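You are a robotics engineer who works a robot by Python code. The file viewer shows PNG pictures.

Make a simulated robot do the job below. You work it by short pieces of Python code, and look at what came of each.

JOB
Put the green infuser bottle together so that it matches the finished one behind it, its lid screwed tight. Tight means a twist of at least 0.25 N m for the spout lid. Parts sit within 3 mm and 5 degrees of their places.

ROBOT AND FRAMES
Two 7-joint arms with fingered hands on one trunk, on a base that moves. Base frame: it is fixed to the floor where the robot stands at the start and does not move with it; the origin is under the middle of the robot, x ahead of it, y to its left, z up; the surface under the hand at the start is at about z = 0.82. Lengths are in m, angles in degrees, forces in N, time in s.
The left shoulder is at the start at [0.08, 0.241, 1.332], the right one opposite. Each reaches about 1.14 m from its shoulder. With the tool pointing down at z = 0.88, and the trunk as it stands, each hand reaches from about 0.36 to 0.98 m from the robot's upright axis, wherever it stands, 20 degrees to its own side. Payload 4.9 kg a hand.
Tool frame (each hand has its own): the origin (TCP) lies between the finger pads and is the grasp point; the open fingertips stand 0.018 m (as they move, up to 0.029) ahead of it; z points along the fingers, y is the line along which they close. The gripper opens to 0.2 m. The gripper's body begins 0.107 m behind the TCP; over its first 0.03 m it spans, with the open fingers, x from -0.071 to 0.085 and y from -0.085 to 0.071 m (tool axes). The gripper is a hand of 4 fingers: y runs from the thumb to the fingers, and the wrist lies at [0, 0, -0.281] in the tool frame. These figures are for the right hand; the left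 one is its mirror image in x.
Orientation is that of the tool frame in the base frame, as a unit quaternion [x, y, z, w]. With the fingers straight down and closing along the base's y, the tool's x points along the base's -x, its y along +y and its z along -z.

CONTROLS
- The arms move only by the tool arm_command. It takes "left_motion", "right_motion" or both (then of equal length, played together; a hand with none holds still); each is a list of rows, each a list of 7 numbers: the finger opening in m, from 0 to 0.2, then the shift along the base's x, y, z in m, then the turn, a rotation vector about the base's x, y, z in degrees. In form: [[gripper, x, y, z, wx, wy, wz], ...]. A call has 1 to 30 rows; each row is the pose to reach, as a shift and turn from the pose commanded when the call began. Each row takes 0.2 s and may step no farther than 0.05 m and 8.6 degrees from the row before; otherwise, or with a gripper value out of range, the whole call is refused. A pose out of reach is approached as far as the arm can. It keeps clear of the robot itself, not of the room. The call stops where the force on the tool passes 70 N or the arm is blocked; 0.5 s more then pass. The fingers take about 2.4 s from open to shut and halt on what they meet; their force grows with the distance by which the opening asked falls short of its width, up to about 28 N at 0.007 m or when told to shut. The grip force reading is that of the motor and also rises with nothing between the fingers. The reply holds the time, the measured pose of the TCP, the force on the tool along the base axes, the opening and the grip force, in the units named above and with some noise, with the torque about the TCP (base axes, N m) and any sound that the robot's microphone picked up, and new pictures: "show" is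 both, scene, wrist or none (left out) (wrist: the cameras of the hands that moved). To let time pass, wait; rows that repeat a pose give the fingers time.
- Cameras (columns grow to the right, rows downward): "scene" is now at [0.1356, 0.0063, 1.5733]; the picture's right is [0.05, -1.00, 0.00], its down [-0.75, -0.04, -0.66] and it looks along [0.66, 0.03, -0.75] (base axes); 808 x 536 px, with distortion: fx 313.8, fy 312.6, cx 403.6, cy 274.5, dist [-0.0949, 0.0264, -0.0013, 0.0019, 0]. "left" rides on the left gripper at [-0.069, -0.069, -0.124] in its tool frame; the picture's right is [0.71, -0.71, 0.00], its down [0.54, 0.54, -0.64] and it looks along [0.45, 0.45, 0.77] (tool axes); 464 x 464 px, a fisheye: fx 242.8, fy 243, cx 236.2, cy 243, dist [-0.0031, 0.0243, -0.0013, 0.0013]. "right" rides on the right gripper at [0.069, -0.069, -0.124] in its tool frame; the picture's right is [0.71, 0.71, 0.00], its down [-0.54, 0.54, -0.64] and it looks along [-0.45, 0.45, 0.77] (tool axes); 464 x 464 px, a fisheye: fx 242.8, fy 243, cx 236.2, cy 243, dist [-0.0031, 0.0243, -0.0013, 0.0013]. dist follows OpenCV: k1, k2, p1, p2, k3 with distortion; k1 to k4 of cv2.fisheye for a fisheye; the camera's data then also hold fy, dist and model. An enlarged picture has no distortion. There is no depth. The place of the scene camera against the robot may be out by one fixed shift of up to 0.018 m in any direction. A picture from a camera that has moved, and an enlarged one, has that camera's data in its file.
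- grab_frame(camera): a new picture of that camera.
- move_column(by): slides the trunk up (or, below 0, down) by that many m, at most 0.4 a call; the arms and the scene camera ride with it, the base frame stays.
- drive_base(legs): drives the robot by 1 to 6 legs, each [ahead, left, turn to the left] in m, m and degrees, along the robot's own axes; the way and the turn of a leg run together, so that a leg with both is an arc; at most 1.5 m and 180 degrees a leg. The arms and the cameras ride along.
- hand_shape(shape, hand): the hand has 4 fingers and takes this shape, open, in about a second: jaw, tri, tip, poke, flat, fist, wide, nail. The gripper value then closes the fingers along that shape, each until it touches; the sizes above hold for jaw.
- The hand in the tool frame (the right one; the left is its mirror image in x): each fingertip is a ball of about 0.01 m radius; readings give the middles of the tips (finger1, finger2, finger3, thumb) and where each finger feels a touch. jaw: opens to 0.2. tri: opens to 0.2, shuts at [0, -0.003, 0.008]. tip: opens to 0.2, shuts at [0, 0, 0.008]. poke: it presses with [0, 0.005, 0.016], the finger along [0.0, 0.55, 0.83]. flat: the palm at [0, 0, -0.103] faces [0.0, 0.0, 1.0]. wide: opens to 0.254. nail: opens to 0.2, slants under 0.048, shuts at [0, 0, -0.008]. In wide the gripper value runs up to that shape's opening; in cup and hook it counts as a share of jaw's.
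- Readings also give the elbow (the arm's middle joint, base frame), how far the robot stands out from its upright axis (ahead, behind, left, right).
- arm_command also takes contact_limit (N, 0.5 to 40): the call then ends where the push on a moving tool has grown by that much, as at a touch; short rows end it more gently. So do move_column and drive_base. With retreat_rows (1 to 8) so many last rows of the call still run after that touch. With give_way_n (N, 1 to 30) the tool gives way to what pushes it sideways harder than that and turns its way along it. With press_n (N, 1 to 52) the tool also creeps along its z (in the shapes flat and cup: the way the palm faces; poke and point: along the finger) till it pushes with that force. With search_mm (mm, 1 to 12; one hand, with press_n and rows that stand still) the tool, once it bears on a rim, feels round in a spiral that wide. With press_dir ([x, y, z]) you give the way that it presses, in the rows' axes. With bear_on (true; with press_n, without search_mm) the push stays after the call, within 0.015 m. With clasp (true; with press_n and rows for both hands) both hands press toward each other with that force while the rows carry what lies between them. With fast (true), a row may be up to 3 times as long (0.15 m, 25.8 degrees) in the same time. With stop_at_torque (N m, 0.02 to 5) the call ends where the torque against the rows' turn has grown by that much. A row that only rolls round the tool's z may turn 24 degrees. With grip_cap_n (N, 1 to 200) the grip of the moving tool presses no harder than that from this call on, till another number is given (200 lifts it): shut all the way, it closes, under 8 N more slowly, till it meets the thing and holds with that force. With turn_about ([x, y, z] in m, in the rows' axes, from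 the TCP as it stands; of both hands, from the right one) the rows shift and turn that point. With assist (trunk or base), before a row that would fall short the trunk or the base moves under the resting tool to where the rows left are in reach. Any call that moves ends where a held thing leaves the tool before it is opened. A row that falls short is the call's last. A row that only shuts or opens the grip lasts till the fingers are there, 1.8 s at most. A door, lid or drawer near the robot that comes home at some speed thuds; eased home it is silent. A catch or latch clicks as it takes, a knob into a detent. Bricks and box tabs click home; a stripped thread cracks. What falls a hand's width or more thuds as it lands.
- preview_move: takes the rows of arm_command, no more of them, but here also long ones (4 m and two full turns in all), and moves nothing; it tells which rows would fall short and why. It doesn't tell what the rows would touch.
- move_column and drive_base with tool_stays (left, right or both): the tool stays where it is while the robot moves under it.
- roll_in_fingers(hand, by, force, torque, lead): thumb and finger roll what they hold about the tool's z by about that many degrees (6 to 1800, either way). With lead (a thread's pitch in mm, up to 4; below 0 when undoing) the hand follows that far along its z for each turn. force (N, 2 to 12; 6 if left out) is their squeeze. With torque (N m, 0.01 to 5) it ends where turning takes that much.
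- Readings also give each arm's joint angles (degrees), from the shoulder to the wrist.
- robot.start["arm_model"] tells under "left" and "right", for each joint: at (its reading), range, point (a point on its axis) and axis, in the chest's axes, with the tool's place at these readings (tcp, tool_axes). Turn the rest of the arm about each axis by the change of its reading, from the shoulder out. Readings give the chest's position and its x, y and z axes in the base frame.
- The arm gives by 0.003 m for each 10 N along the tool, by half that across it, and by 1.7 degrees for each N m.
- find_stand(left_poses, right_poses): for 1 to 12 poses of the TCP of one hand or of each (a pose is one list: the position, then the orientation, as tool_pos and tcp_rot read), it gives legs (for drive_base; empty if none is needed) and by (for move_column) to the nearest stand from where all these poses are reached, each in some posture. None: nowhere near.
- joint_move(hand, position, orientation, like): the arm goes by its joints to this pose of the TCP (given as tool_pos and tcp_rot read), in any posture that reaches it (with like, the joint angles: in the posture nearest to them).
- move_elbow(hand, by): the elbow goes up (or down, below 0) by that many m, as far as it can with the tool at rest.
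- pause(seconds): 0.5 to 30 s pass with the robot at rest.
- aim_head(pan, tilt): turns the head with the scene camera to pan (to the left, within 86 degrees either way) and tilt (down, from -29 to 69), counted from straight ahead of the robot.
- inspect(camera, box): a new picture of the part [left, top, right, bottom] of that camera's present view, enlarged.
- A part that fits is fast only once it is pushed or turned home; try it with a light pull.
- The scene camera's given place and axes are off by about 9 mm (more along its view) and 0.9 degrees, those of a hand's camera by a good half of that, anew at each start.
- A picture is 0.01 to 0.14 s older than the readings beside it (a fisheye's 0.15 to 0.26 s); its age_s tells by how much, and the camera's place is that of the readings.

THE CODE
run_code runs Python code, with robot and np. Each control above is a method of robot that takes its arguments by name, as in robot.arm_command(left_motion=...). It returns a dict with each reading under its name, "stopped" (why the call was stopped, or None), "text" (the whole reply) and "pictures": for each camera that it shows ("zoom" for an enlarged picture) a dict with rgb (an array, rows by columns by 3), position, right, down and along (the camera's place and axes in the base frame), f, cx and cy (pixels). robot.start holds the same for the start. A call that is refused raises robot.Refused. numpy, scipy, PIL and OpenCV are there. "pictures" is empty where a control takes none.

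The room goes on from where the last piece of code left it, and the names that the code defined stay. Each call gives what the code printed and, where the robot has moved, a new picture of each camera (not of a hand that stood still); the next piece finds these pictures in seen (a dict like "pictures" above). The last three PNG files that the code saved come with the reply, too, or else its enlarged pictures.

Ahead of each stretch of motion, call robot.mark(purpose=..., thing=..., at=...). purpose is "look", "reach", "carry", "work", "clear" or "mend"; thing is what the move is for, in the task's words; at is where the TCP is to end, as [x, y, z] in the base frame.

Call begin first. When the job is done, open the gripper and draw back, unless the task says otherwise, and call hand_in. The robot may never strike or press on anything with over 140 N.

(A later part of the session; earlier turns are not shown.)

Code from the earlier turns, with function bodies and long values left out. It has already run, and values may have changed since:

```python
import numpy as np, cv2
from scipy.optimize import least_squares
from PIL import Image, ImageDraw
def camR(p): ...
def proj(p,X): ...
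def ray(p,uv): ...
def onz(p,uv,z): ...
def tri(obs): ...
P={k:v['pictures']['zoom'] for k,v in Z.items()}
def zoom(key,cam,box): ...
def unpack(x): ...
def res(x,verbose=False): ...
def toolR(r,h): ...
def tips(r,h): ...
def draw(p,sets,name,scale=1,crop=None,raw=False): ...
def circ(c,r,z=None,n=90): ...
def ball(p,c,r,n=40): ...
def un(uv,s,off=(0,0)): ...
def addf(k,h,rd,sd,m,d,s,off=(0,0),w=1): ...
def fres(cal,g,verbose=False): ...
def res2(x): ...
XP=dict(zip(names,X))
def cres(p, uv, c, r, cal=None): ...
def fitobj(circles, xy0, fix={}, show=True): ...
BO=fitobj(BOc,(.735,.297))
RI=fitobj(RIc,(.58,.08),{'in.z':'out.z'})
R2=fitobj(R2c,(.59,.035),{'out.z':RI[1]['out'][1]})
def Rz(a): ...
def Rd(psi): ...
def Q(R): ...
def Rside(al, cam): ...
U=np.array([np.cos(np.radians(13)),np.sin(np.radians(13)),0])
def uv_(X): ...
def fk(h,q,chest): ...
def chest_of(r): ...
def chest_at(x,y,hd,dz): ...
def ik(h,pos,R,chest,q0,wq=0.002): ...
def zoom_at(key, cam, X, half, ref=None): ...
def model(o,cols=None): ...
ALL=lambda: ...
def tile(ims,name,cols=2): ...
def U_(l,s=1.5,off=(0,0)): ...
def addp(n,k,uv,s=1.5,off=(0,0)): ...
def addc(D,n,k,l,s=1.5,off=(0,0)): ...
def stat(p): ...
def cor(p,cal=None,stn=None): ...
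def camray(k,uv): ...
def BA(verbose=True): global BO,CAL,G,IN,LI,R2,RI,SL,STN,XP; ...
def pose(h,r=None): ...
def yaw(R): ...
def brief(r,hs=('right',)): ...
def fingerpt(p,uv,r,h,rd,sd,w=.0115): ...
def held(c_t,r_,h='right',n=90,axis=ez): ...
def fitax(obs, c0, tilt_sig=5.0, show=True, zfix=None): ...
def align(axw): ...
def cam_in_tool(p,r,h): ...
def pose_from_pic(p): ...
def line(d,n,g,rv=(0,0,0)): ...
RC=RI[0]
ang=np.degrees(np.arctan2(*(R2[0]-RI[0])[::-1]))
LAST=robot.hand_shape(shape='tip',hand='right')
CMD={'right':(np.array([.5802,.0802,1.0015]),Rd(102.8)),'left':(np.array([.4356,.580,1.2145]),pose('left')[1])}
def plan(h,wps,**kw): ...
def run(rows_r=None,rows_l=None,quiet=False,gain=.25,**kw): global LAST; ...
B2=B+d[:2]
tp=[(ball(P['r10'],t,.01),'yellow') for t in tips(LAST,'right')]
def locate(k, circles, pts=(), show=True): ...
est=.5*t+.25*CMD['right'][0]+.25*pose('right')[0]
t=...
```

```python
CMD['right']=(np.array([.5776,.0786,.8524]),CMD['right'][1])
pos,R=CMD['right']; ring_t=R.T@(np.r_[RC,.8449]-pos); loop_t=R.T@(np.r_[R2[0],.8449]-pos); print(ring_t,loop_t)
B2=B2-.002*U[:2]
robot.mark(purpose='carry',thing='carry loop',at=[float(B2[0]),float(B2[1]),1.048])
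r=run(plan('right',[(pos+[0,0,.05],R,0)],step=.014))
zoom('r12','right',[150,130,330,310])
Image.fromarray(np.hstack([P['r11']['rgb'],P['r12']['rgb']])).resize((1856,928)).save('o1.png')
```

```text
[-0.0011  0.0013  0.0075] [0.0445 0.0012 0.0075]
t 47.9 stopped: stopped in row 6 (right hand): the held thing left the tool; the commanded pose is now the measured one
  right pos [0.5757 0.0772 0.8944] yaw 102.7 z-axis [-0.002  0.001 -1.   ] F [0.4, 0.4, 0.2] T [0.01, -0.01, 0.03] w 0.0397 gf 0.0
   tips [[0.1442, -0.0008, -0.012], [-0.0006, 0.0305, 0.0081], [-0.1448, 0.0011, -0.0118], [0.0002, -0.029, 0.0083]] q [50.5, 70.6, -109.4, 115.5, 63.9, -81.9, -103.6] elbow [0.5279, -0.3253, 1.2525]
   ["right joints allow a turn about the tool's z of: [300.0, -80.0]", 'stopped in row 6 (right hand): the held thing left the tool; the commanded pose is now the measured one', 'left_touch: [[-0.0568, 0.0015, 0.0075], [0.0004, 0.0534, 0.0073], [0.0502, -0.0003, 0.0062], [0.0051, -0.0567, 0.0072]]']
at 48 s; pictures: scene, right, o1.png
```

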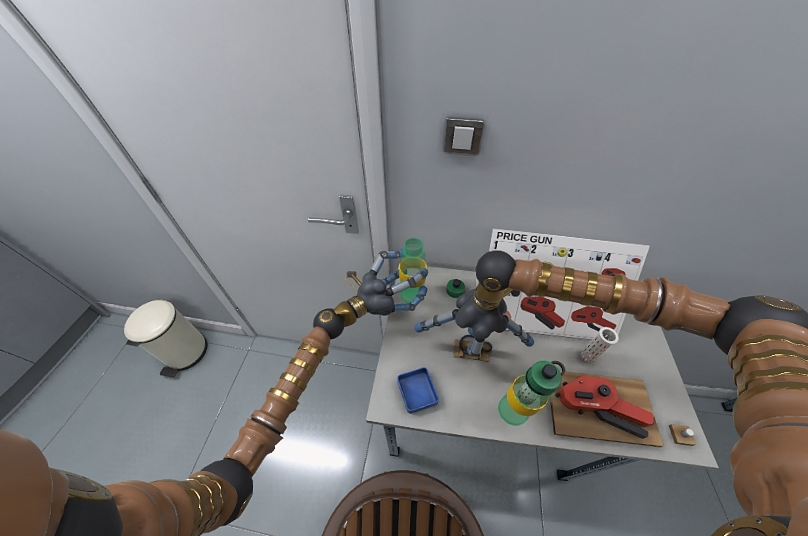

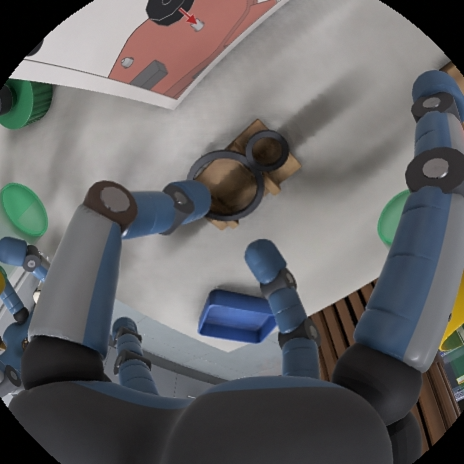

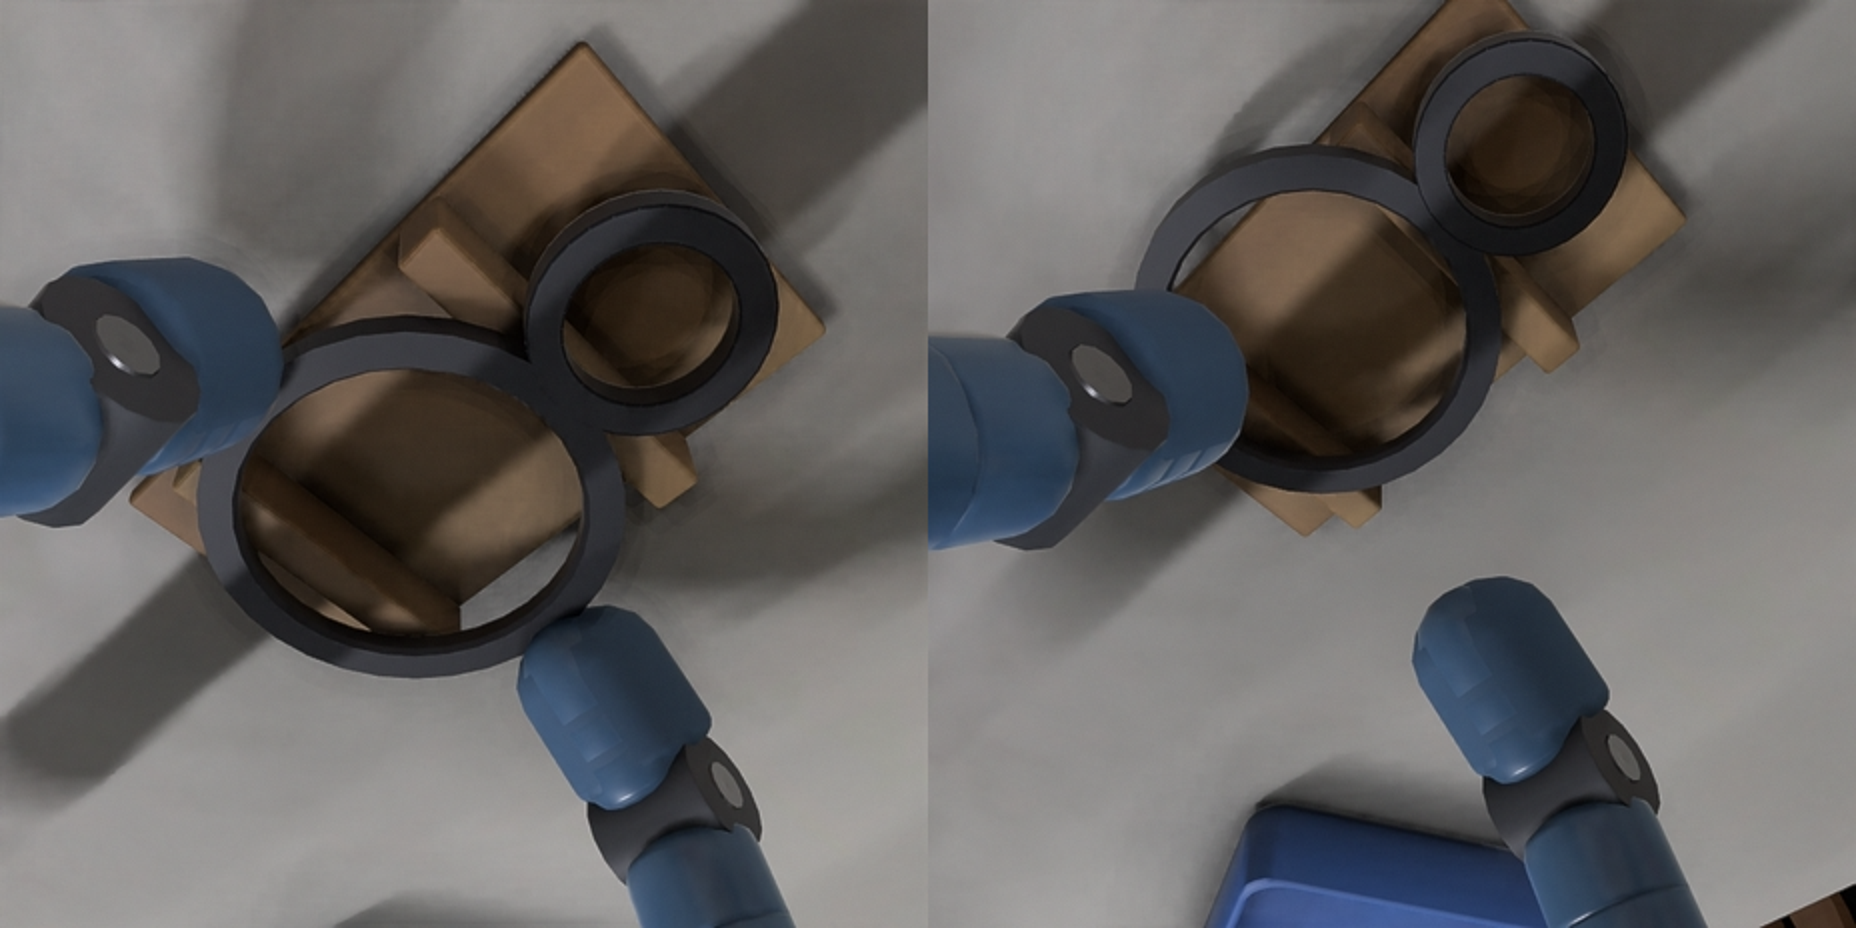

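```python
zoom('r12b','right',[170,105,315,245]); zoom('s12','scene',[445,325,505,370])
draw(P['r12b'],ALL(),'o1.png',2.5); draw(P['s12'],ALL(),'o2.png',1.5)
```

```text
at 49 s; pictures: o1.png, o2.png
```

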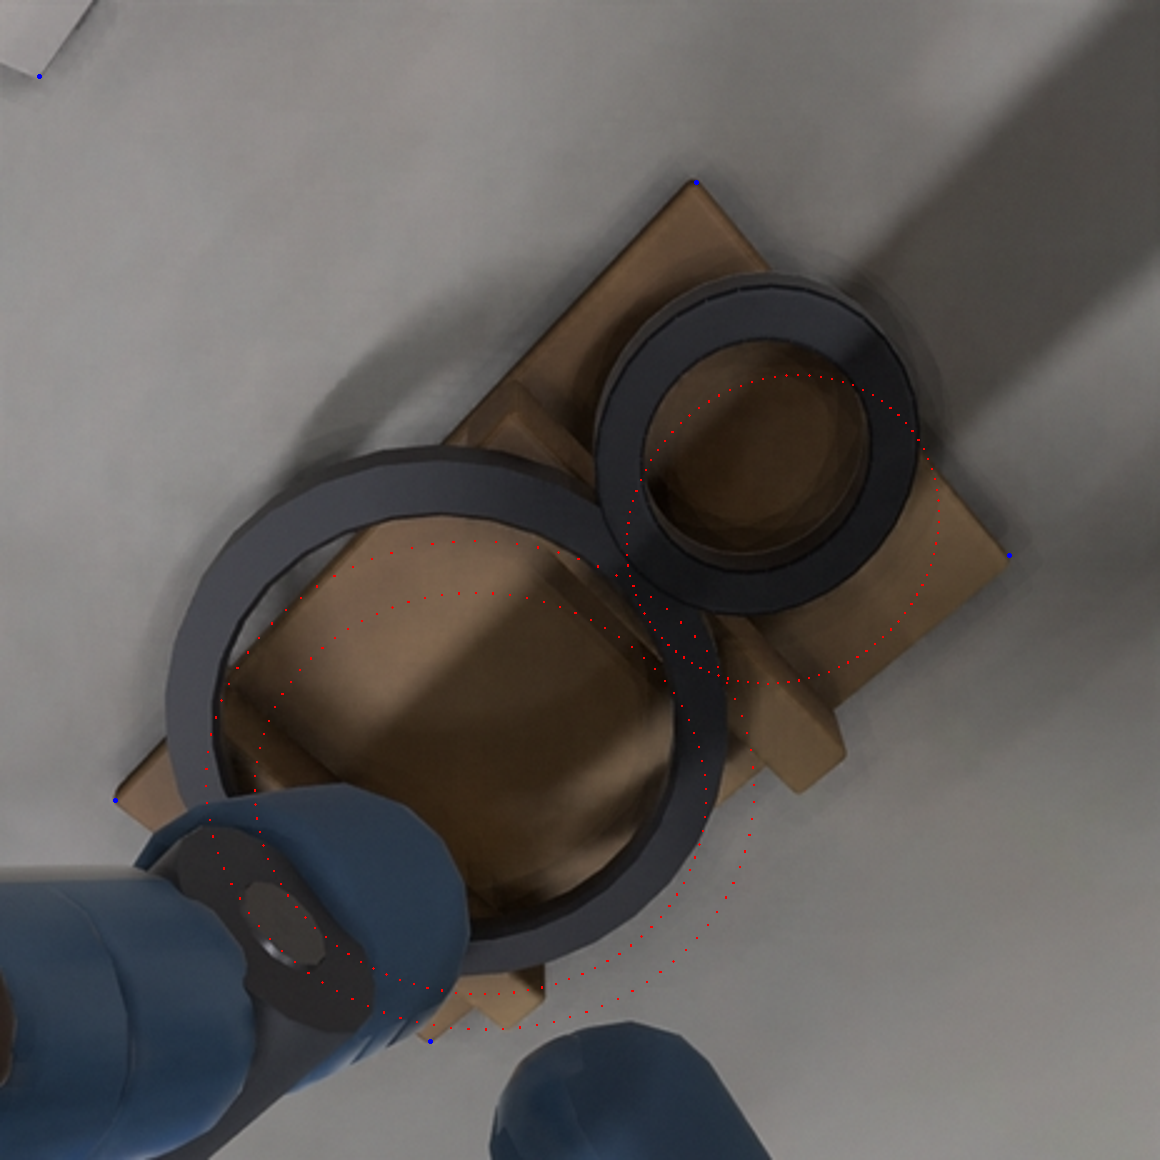

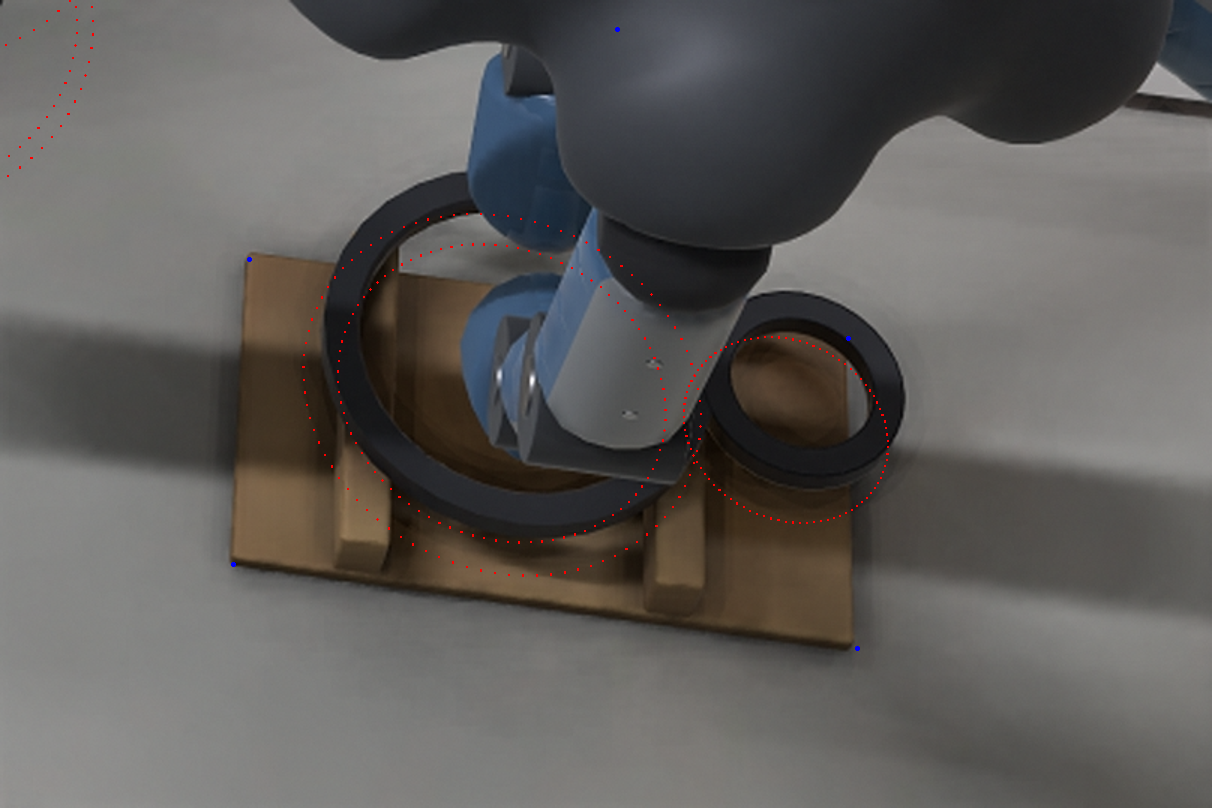

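```python
c,ax=fitax([('r12b',U_([(166,715),(727,725),(440,459),(480,974),(250,535),(640,907)],2.5),.032,0),('r12b',U_([(212,715),(676,715),(442,515),(475,940)],2.5),.0264,0)],np.r_[RC,.8449],tilt_sig=.01,zfix=.8449)
c2,_=fitax([('r12b',U_([(597,460),(919,430),(765,286),(740,614)],2.5),.0163,0)],np.r_[R2[0],.8449],tilt_sig=.01,zfix=.8449)
cs,_=fitax([('s12',U_([(326,325),(460,172),(525,526),(380,206)]),.032,0),('s12',U_([(361,330),(525,492)]),.0264,0)],np.r_[RC,.8449],tilt_sig=.01,zfix=.8449)
RC=.7*c[:2]+.3*cs[:2]; ang=np.degrees(np.arctan2(*(c2-c)[1::-1])); print(RC,ang)
t=locate('r12b',[],[(U_([(695,179)],2.5),XP['rD']),(U_([(114,797)],2.5),XP['rA']),(U_([(1011,553)],2.5),XP['rC']),(U_([(428,1041)],2.5),XP['rB']),(U_([(38,76)],2.5),XP['bBL'])])
est=.6*t+.4*pose('right')[0]; print(est,pose('right')[0]); CMD['right']=(est,Rd(102.75))
robot.mark(purpose='mend',thing='carry loop',at=[float(RC[0]),float(RC[1]),.847])
Rr=Rd(ang+180)
rows=plan('right',[([*RC,.878],Rr,.086)],n=6,ease=True)
for row in rows: row[0]=.086
r=run(rows); 
```

```text
centre [0.5852 0.0782 0.8448] axis [-0. -0.  1.] tilt 0.00 [('r12b', 0.31), ('r12b', 0.15)]
centre [0.5949 0.0335 0.8449] axis [-0.  0.  1.] tilt 0.00 [('r12b', 0.0)]
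centre [0.5857 0.0781 0.8449] axis [-0. -0.  1.] tilt 0.00 [('s12', 0.18), ('s12', 0.07)]
[0.5853 0.0782] -77.70107026622175
shift mm [-0.3177  0.0355 -0.1279] tcp [0.5767 0.0788 0.8937] rms 0.2005405659595648
[0.5763 0.0782 0.894 ] [0.5757 0.0772 0.8944]
  reading - expected (mm) [-0.1  0.  -0.5]
t 50.7 stopped: None
  right pos [0.5852 0.0782 0.8775] yaw 102.2 z-axis [-0.007  0.001 -1.   ] F [0.7, 1.2, 0.5] T [0.0, -0.01, 0.01] w 0.0873 gf 0.1
   tips [[0.1448, 0.0, -0.0126], [0.0007, 0.053, 0.0077], [-0.1454, -0.0005, -0.0132], [0.0002, -0.0533, 0.0083]] q [50.1, 69.6, -110.1, 113.0, 63.1, -80.8, -104.7] elbow [0.5282, -0.3237, 1.2418]
   ["right joints allow a turn about the tool's z of: [310.0, -80.0]", 'left_touch: [[-0.0569, 0.0013, 0.008], [0.0004, 0.0535, 0.0077], [0.0497, 0.0004, 0.0059], [0.0053, -0.057, 0.0076]]']
at 51 s; pictures: scene, right
```

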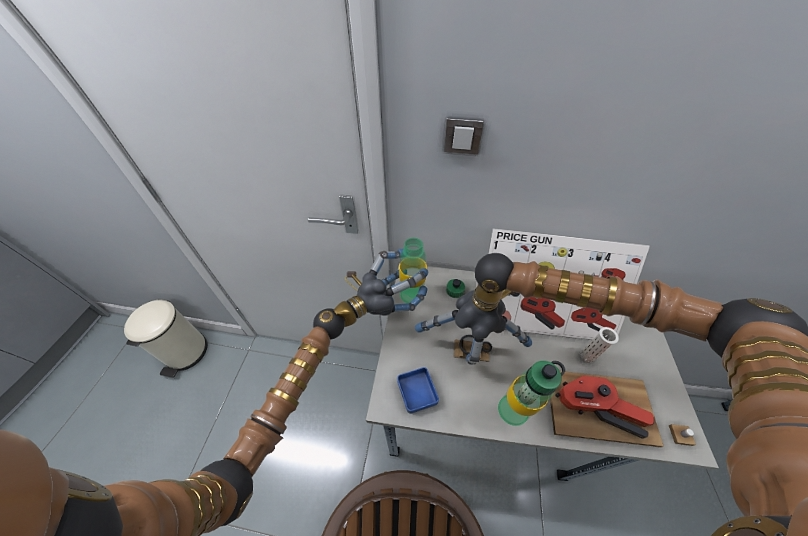

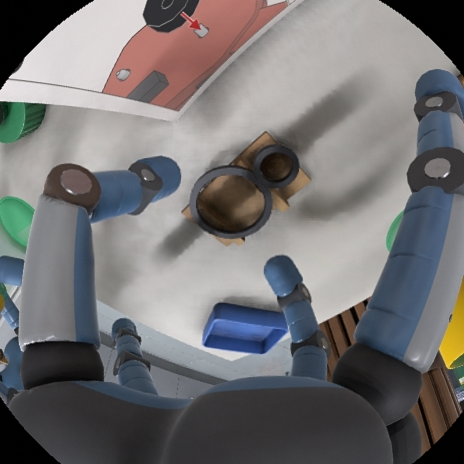

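```python
r=run(plan('right',[([*RC,.847],Rr,.078)],step=.011))
r=run([[0.0,0,0,0,0,0,0]]*3,grip_cap_n=12)
print(r.get('right_mean force'))
zoom('r13','right',[150,130,330,310])
RI2=(RC,RI[1]); R22=(c2[:2],R2[1])
draw(P['r13'],model(RI2)+model(R22)+[(ball(P['r13'],t,.0075),'yellow') for t in tips(LAST,'right')]+[(np.array([XP[n] for n in ['rA','rB','rC','rD']]),'blue')],'o1.png',2.5)
```

```text
reading - expected (mm) [ 0.6 -1.1 -1.9]
t 52.2 stopped: None
  right pos [0.5859 0.0771 0.8451] yaw 102.2 z-axis [ 0.001  0.004 -1.   ] F [-0.9, 0.6, 0.2] T [-0.01, 0.01, -0.03] w 0.0773 gf 0.1
   tips [[0.146, 0.0002, -0.0133], [0.0004, 0.0491, 0.0079], [-0.1434, 0.0, -0.0103], [0.0001, -0.0495, 0.0089]] q [50.2, 67.6, -112.4, 110.6, 60.5, -78.5, -105.5] elbow [0.5222, -0.3238, 1.2293]
   ["right joints allow a turn about the tool's z of: [320.0, -80.0]", 'left_touch: [[-0.0576, 0.0006, 0.0078], [-0.0007, 0.0528, 0.0072], [0.0502, -0.0005, 0.0065], [0.005, -0.057, 0.0095]]']
  reading - expected (mm) [ 0.6 -0.8 -1.2]
t 54.1 stopped: None
  right pos [0.5861 0.0771 0.8453] yaw 102.2 z-axis [ 0.001  0.004 -1.   ] F [-0.9, 0.0, -0.6] T [0.02, -0.01, 0.01] w 0.0604 gf 11.5
   tips [[0.1227, 0.0001, 0.0029], [0.0003, 0.0404, 0.0076], [-0.1254, 0.0, 0.003], [-0.0007, -0.0382, 0.0076]] q [50.2, 67.6, -112.4, 110.6, 60.4, -78.5, -105.5] elbow [0.5222, -0.3238, 1.2293]
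   ["right joints allow a turn about the tool's z of: [320.0, -80.0]", 'left_touch: [[-0.0571, 0.0008, 0.0084], [-0.0003, 0.0521, 0.0071], [0.0498, 0.0009, 0.006], [0.0045, -0.0566, 0.0089]]', 'right_touch: [-, [0.0, 0.0333, 0.0081], -, [0.0003, -0.0311, 0.0075]]']
[0.16, -0.21, 0.0]
at 54 s; pictures: scene, right, o1.png
```

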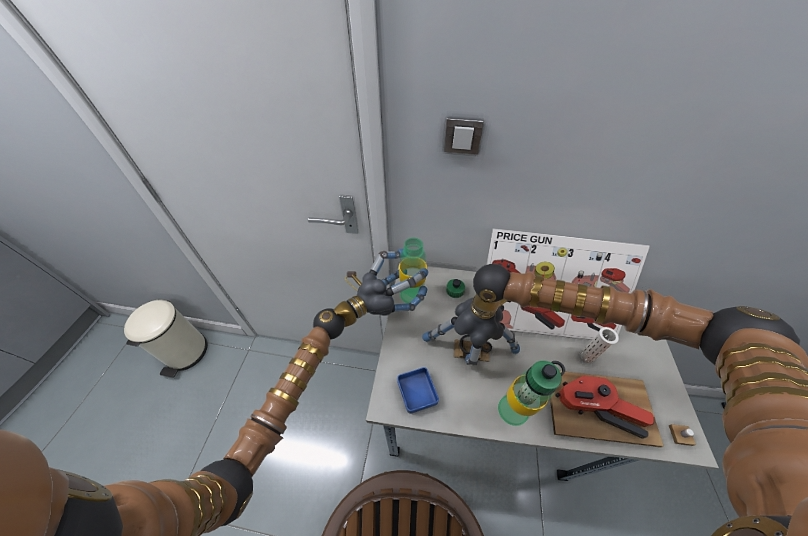

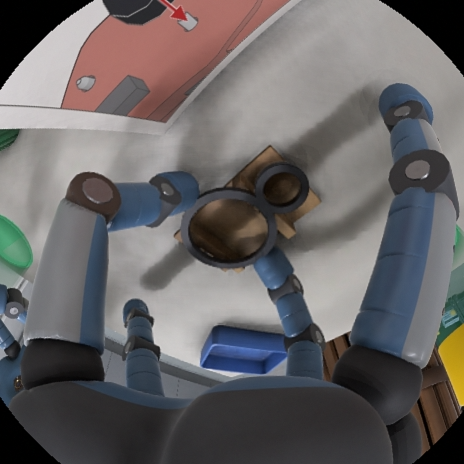

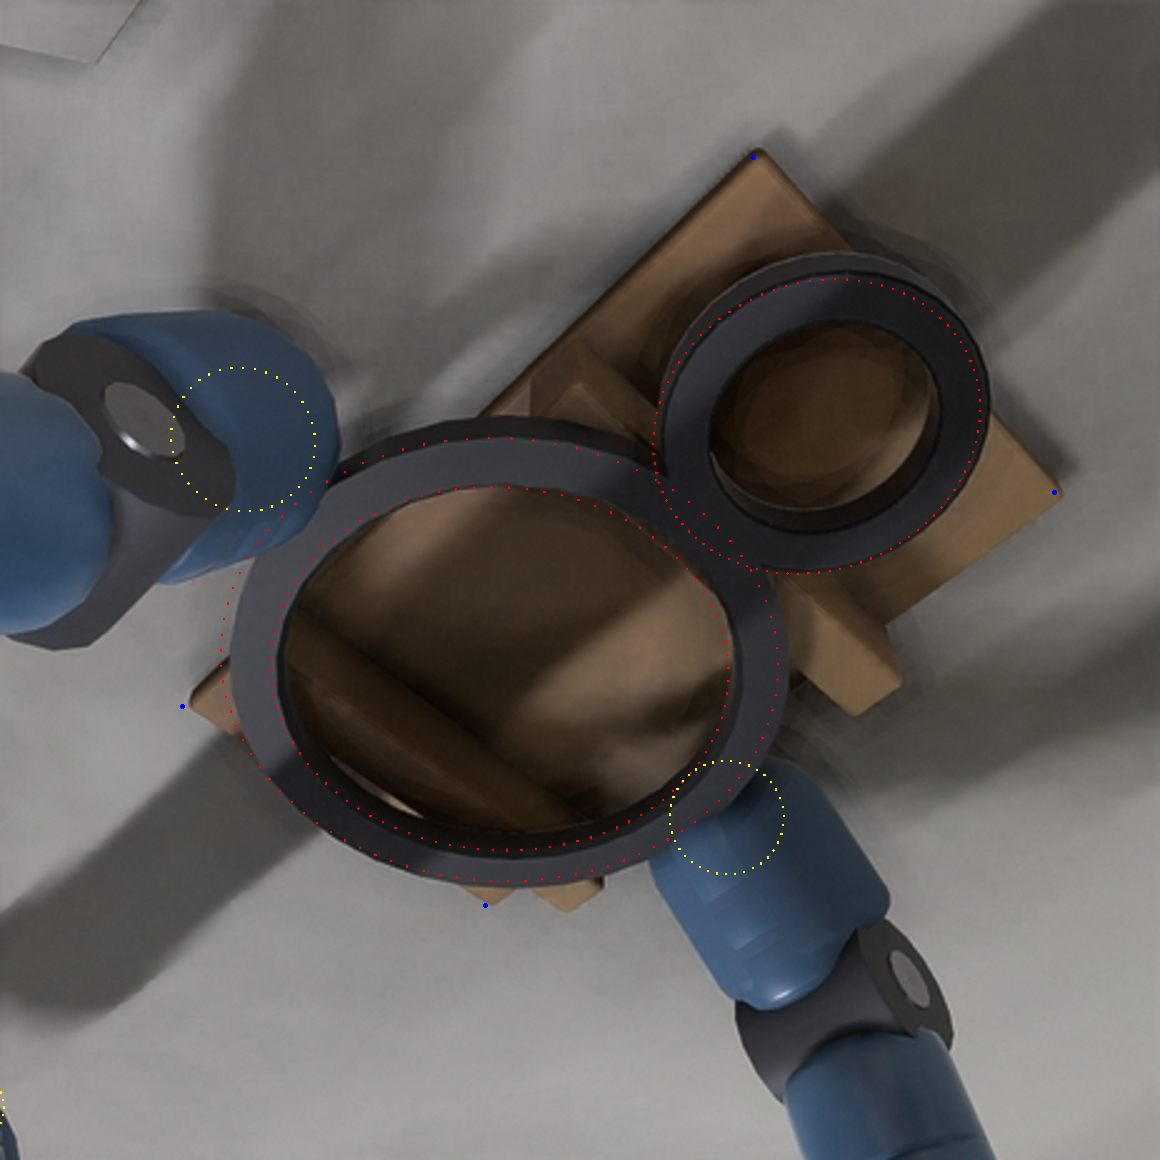

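```python
pos,R=CMD['right']
robot.mark(purpose='carry',thing='carry loop',at=[float(B2[0]),float(B2[1]),1.043])
r=run(plan('right',[(pos+[0,0,.06],R,0)],step=.014))
zoom('r14','right',[150,130,330,310])
Image.fromarray(np.hstack([P['r13']['rgb'],P['r14']['rgb']])).resize((1856,928)).save('o1.png')
```

```text
reading - expected (mm) [ 2.3  0.3 -0.9]
t 56.0 stopped: None
  right pos [0.5878 0.0782 0.9056] yaw 102.2 z-axis [ 0.001  0.004 -1.   ] F [0.7, -0.6, -0.6] T [0.02, 0.01, -0.01] w 0.0604 gf 12.3
   tips [[0.116, 0.0, 0.0059], [0.0003, 0.0404, 0.0076], [-0.1253, 0.0001, 0.0016], [-0.0007, -0.0382, 0.0076]] q [50.4, 71.1, -107.8, 115.3, 64.9, -82.8, -103.9] elbow [0.5316, -0.3281, 1.2573]
   ["right joints allow a turn about the tool's z of: [300.0, -70.0]", 'left_touch: [[-0.0572, 0.0013, 0.0083], [-0.0004, 0.0527, 0.0069], [0.0499, 0.0003, 0.0071], [0.0052, -0.0572, 0.0075]]', 'right_touch: [-, [-0.0006, 0.034, 0.0082], -, [0.0, -0.0311, 0.0078]]']
at 56 s; pictures: scene, right, o1.png
```

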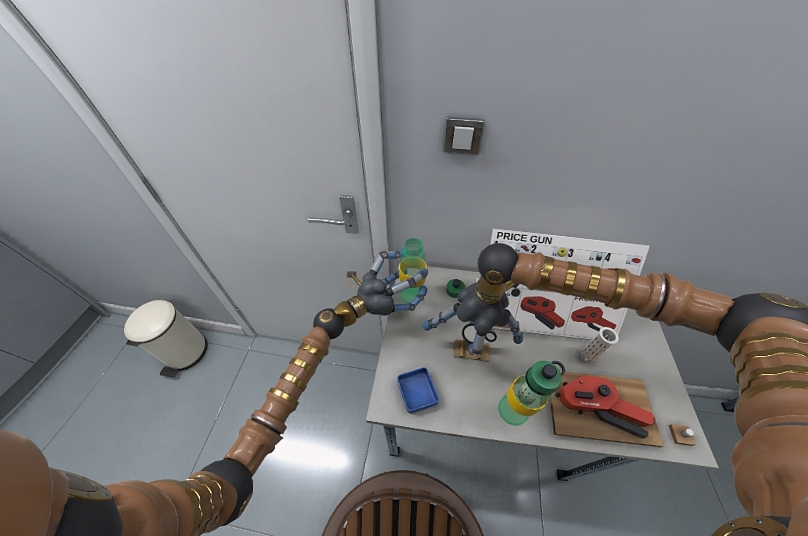

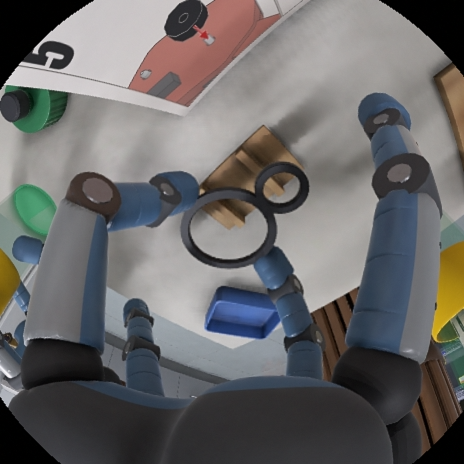

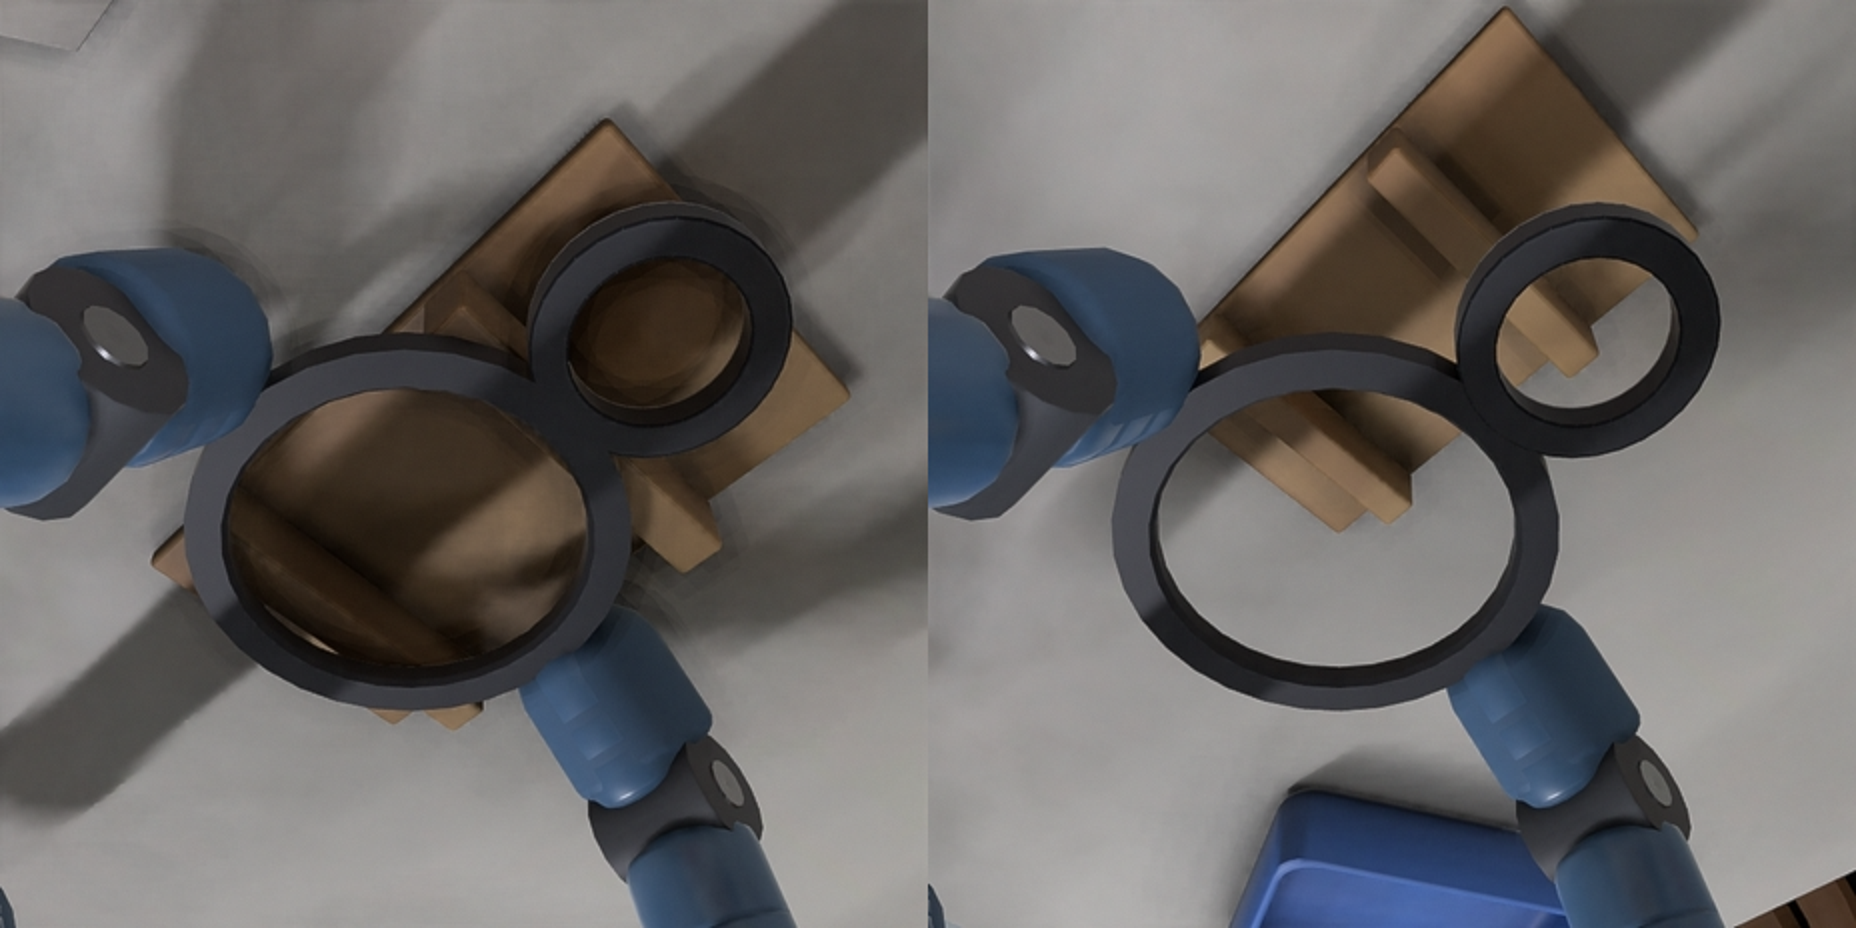

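```python
pos,R=CMD['right']; ring_t=np.array([0,.0012,.0015])
Rt=Rz(-38-ang)@R; tgt=np.r_[B2,1.080]-Rt@ring_t
rows=plan('right',[([pos[0]+.008,pos[1]+.015,1.03],Rz(12)@R,0),([.645,.195,1.10],Rz(28)@R,0),([tgt[0]-.012,tgt[1]-.024,1.098],Rt,0),(tgt,Rt,0)],step=.028)
print(len(rows),robot.preview_move(right_motion=rows)['text'])
r=run(rows+[rows[-1]])
zoom('r15','right',[150,130,330,310]); zoom_at('s15','scene',np.r_[B2,1.06],.06)
BO2=(B2,BO[1]); M=model(BO2)+[(held(ring_t,.032),'blue'),(held(ring_t,.0264),'blue')]
draw(P['r15'],M,'o1.png',2.5); draw(P['s15'],M,'o2.png',1.5)
```

```text
16 every row is in reach
right fingertips at the last pose, as now bent (base frame): [[0.791, 0.228, 1.076], [0.675, 0.268, 1.074], [0.601, 0.377, 1.08], [0.724, 0.329, 1.074]]
  reading - expected (mm) [-0.5 -0.3  2.8]
t 60.7 stopped: None
  right pos [0.7001 0.2992 1.0843] yaw 141.9 z-axis [-0.001  0.004 -1.   ] F [0.6, -0.9, 0.5] T [0.0, 0.02, -0.01] w 0.0604 gf 11.6
   tips [[0.116, 0.0, 0.0059], [0.0003, 0.0404, 0.0076], [-0.1264, -0.0002, 0.0022], [-0.0007, -0.0382, 0.0076]] q [19.7, 84.7, -89.6, 83.5, 84.7, -89.4, -149.4] elbow [0.5994, -0.1089, 1.3727]
   ["right joints allow a turn about the tool's z of: [330.0, -20.0]", 'left_touch: [[-0.0565, 0.0012, 0.0082], [-0.0016, 0.0527, 0.0063], [0.05, -0.0001, 0.0057], [0.0052, -0.0563, 0.0081]]', 'right_touch: [-, [0.0002, 0.0328, 0.008], -, [0.0, -0.0311, 0.0081]]']
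at 61 s; pictures: scene, right, o1.png, o2.png
```

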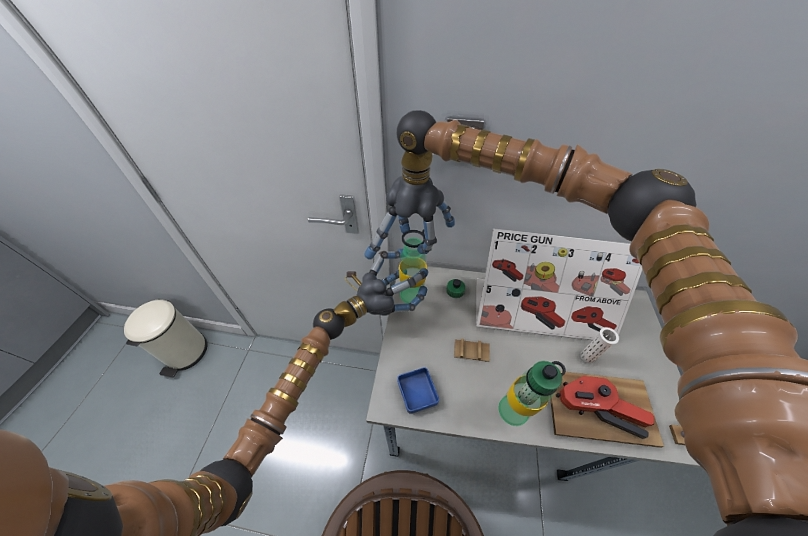

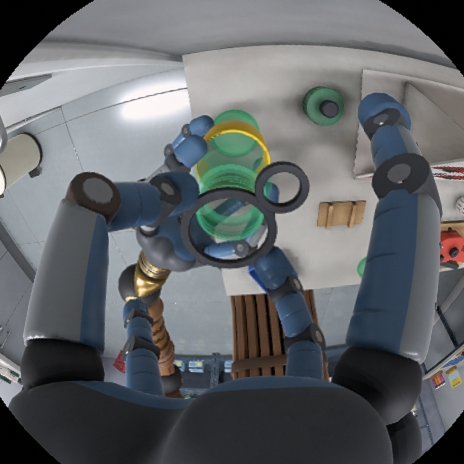

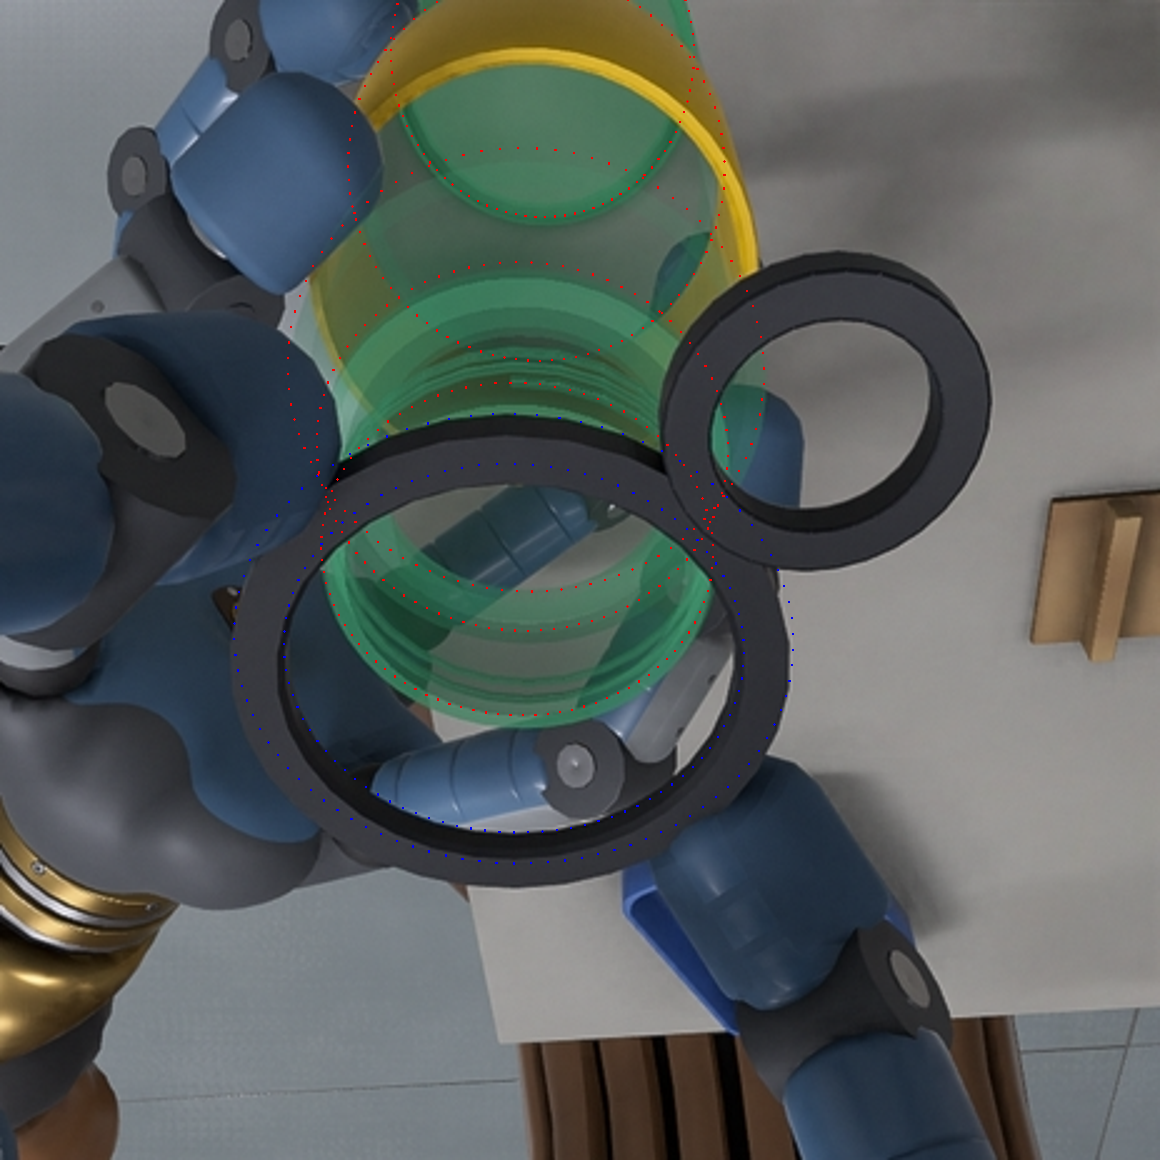

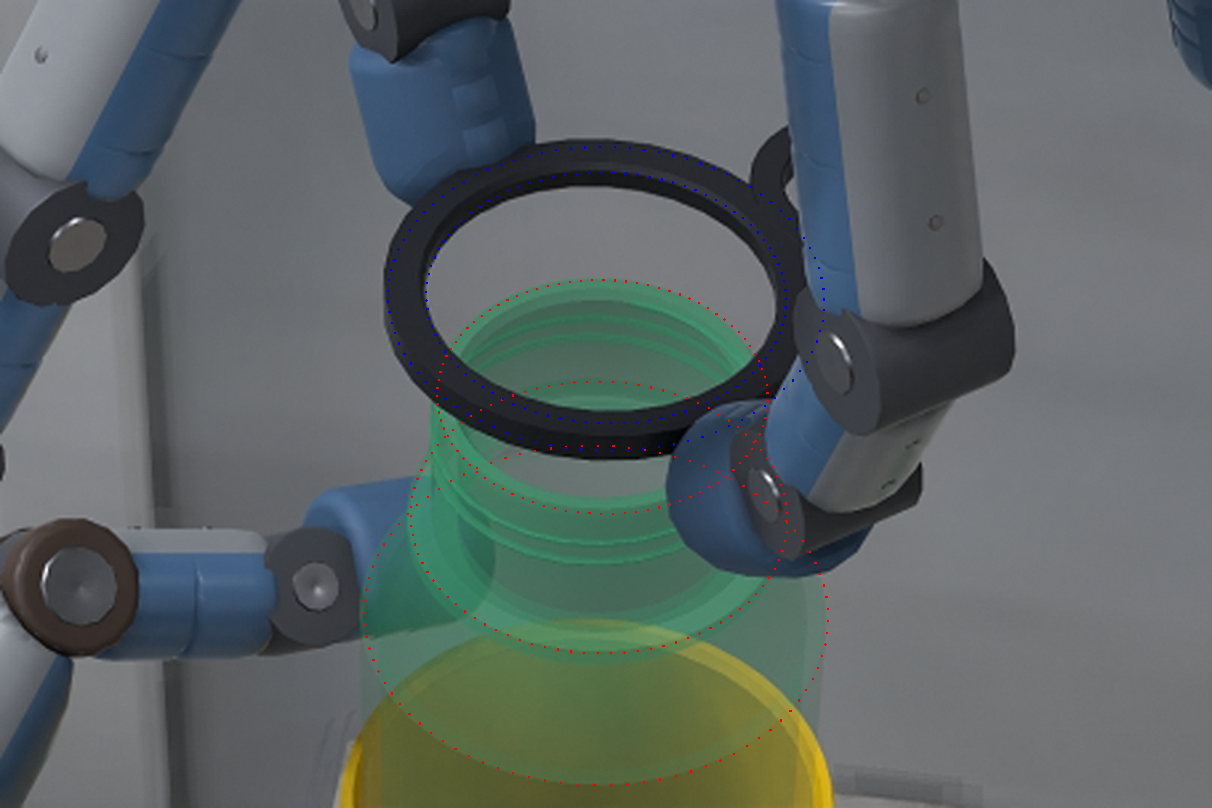

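```python
c,ax=fitax([('r15',U_([(231,665),(790,670),(515,887),(510,436)],2.5),.032,0),('r15',U_([(276,665),(744,665),(510,484),(515,858)],2.5),.0264,0),('r15',U_([(510,415)],2.5),.032,-.004),
   ('s15',U_([(385,285),(590,138)]),.032,0),('s15',U_([(605,460)]),.032,-.004),('s15',U_([(590,170),(605,411),(421,288)]),.0264,0),('s15',U_([(590,185)]),.0264,-.004)],np.r_[B2,1.082],tilt_sig=3)
cb,axb=fitax([('r15',U_([(517,404),(520,729),(321,560),(375,672),(665,672)],2.5),.0247,0),('r15',U_([(525,277)],2.5),.0289,-.0258),
   ('s15',U_([(600,279),(600,512),(432,395)]),.0247,0),('s15',U_([(600,652),(407,515)]),.0289,-.0258),('s15',U_([(600,786),(360,615),(828,615)]),.0362,-.0474)],np.r_[B2,1.062],tilt_sig=.5)
print('ring - neck (mm)',(c-cb)*1000)
M=[(circ(cb,.0247),'red'),(circ(cb-[0,0,.0258],.0289),'red'),(circ(c,.032),'blue'),(circ(c,.0264),'blue')]
draw(P['r15'],M,'o1.png',2.5); draw(P['s15'],M,'o2.png',1.5)
```

```text
centre [0.6983 0.2985 1.0856] axis [0.0167 0.0009 0.9999] tilt 0.96 [('r15', 0.22), ('r15', 0.21), ('r15', 0.1), ('s15', 0.25), ('s15', 0.1), ('s15', 0.42), ('s15', 0.1)]
centre [0.6985 0.2986 1.0632] axis [-0.0016  0.0027  1.    ] tilt 0.18 [('r15', 0.31), ('r15', 0.0), ('s15', 0.18), ('s15', 0.14), ('s15', 0.25)]
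ring - neck (mm) [-0.2018 -0.1363 22.3609]
at 61 s; pictures: o1.png, o2.png
```

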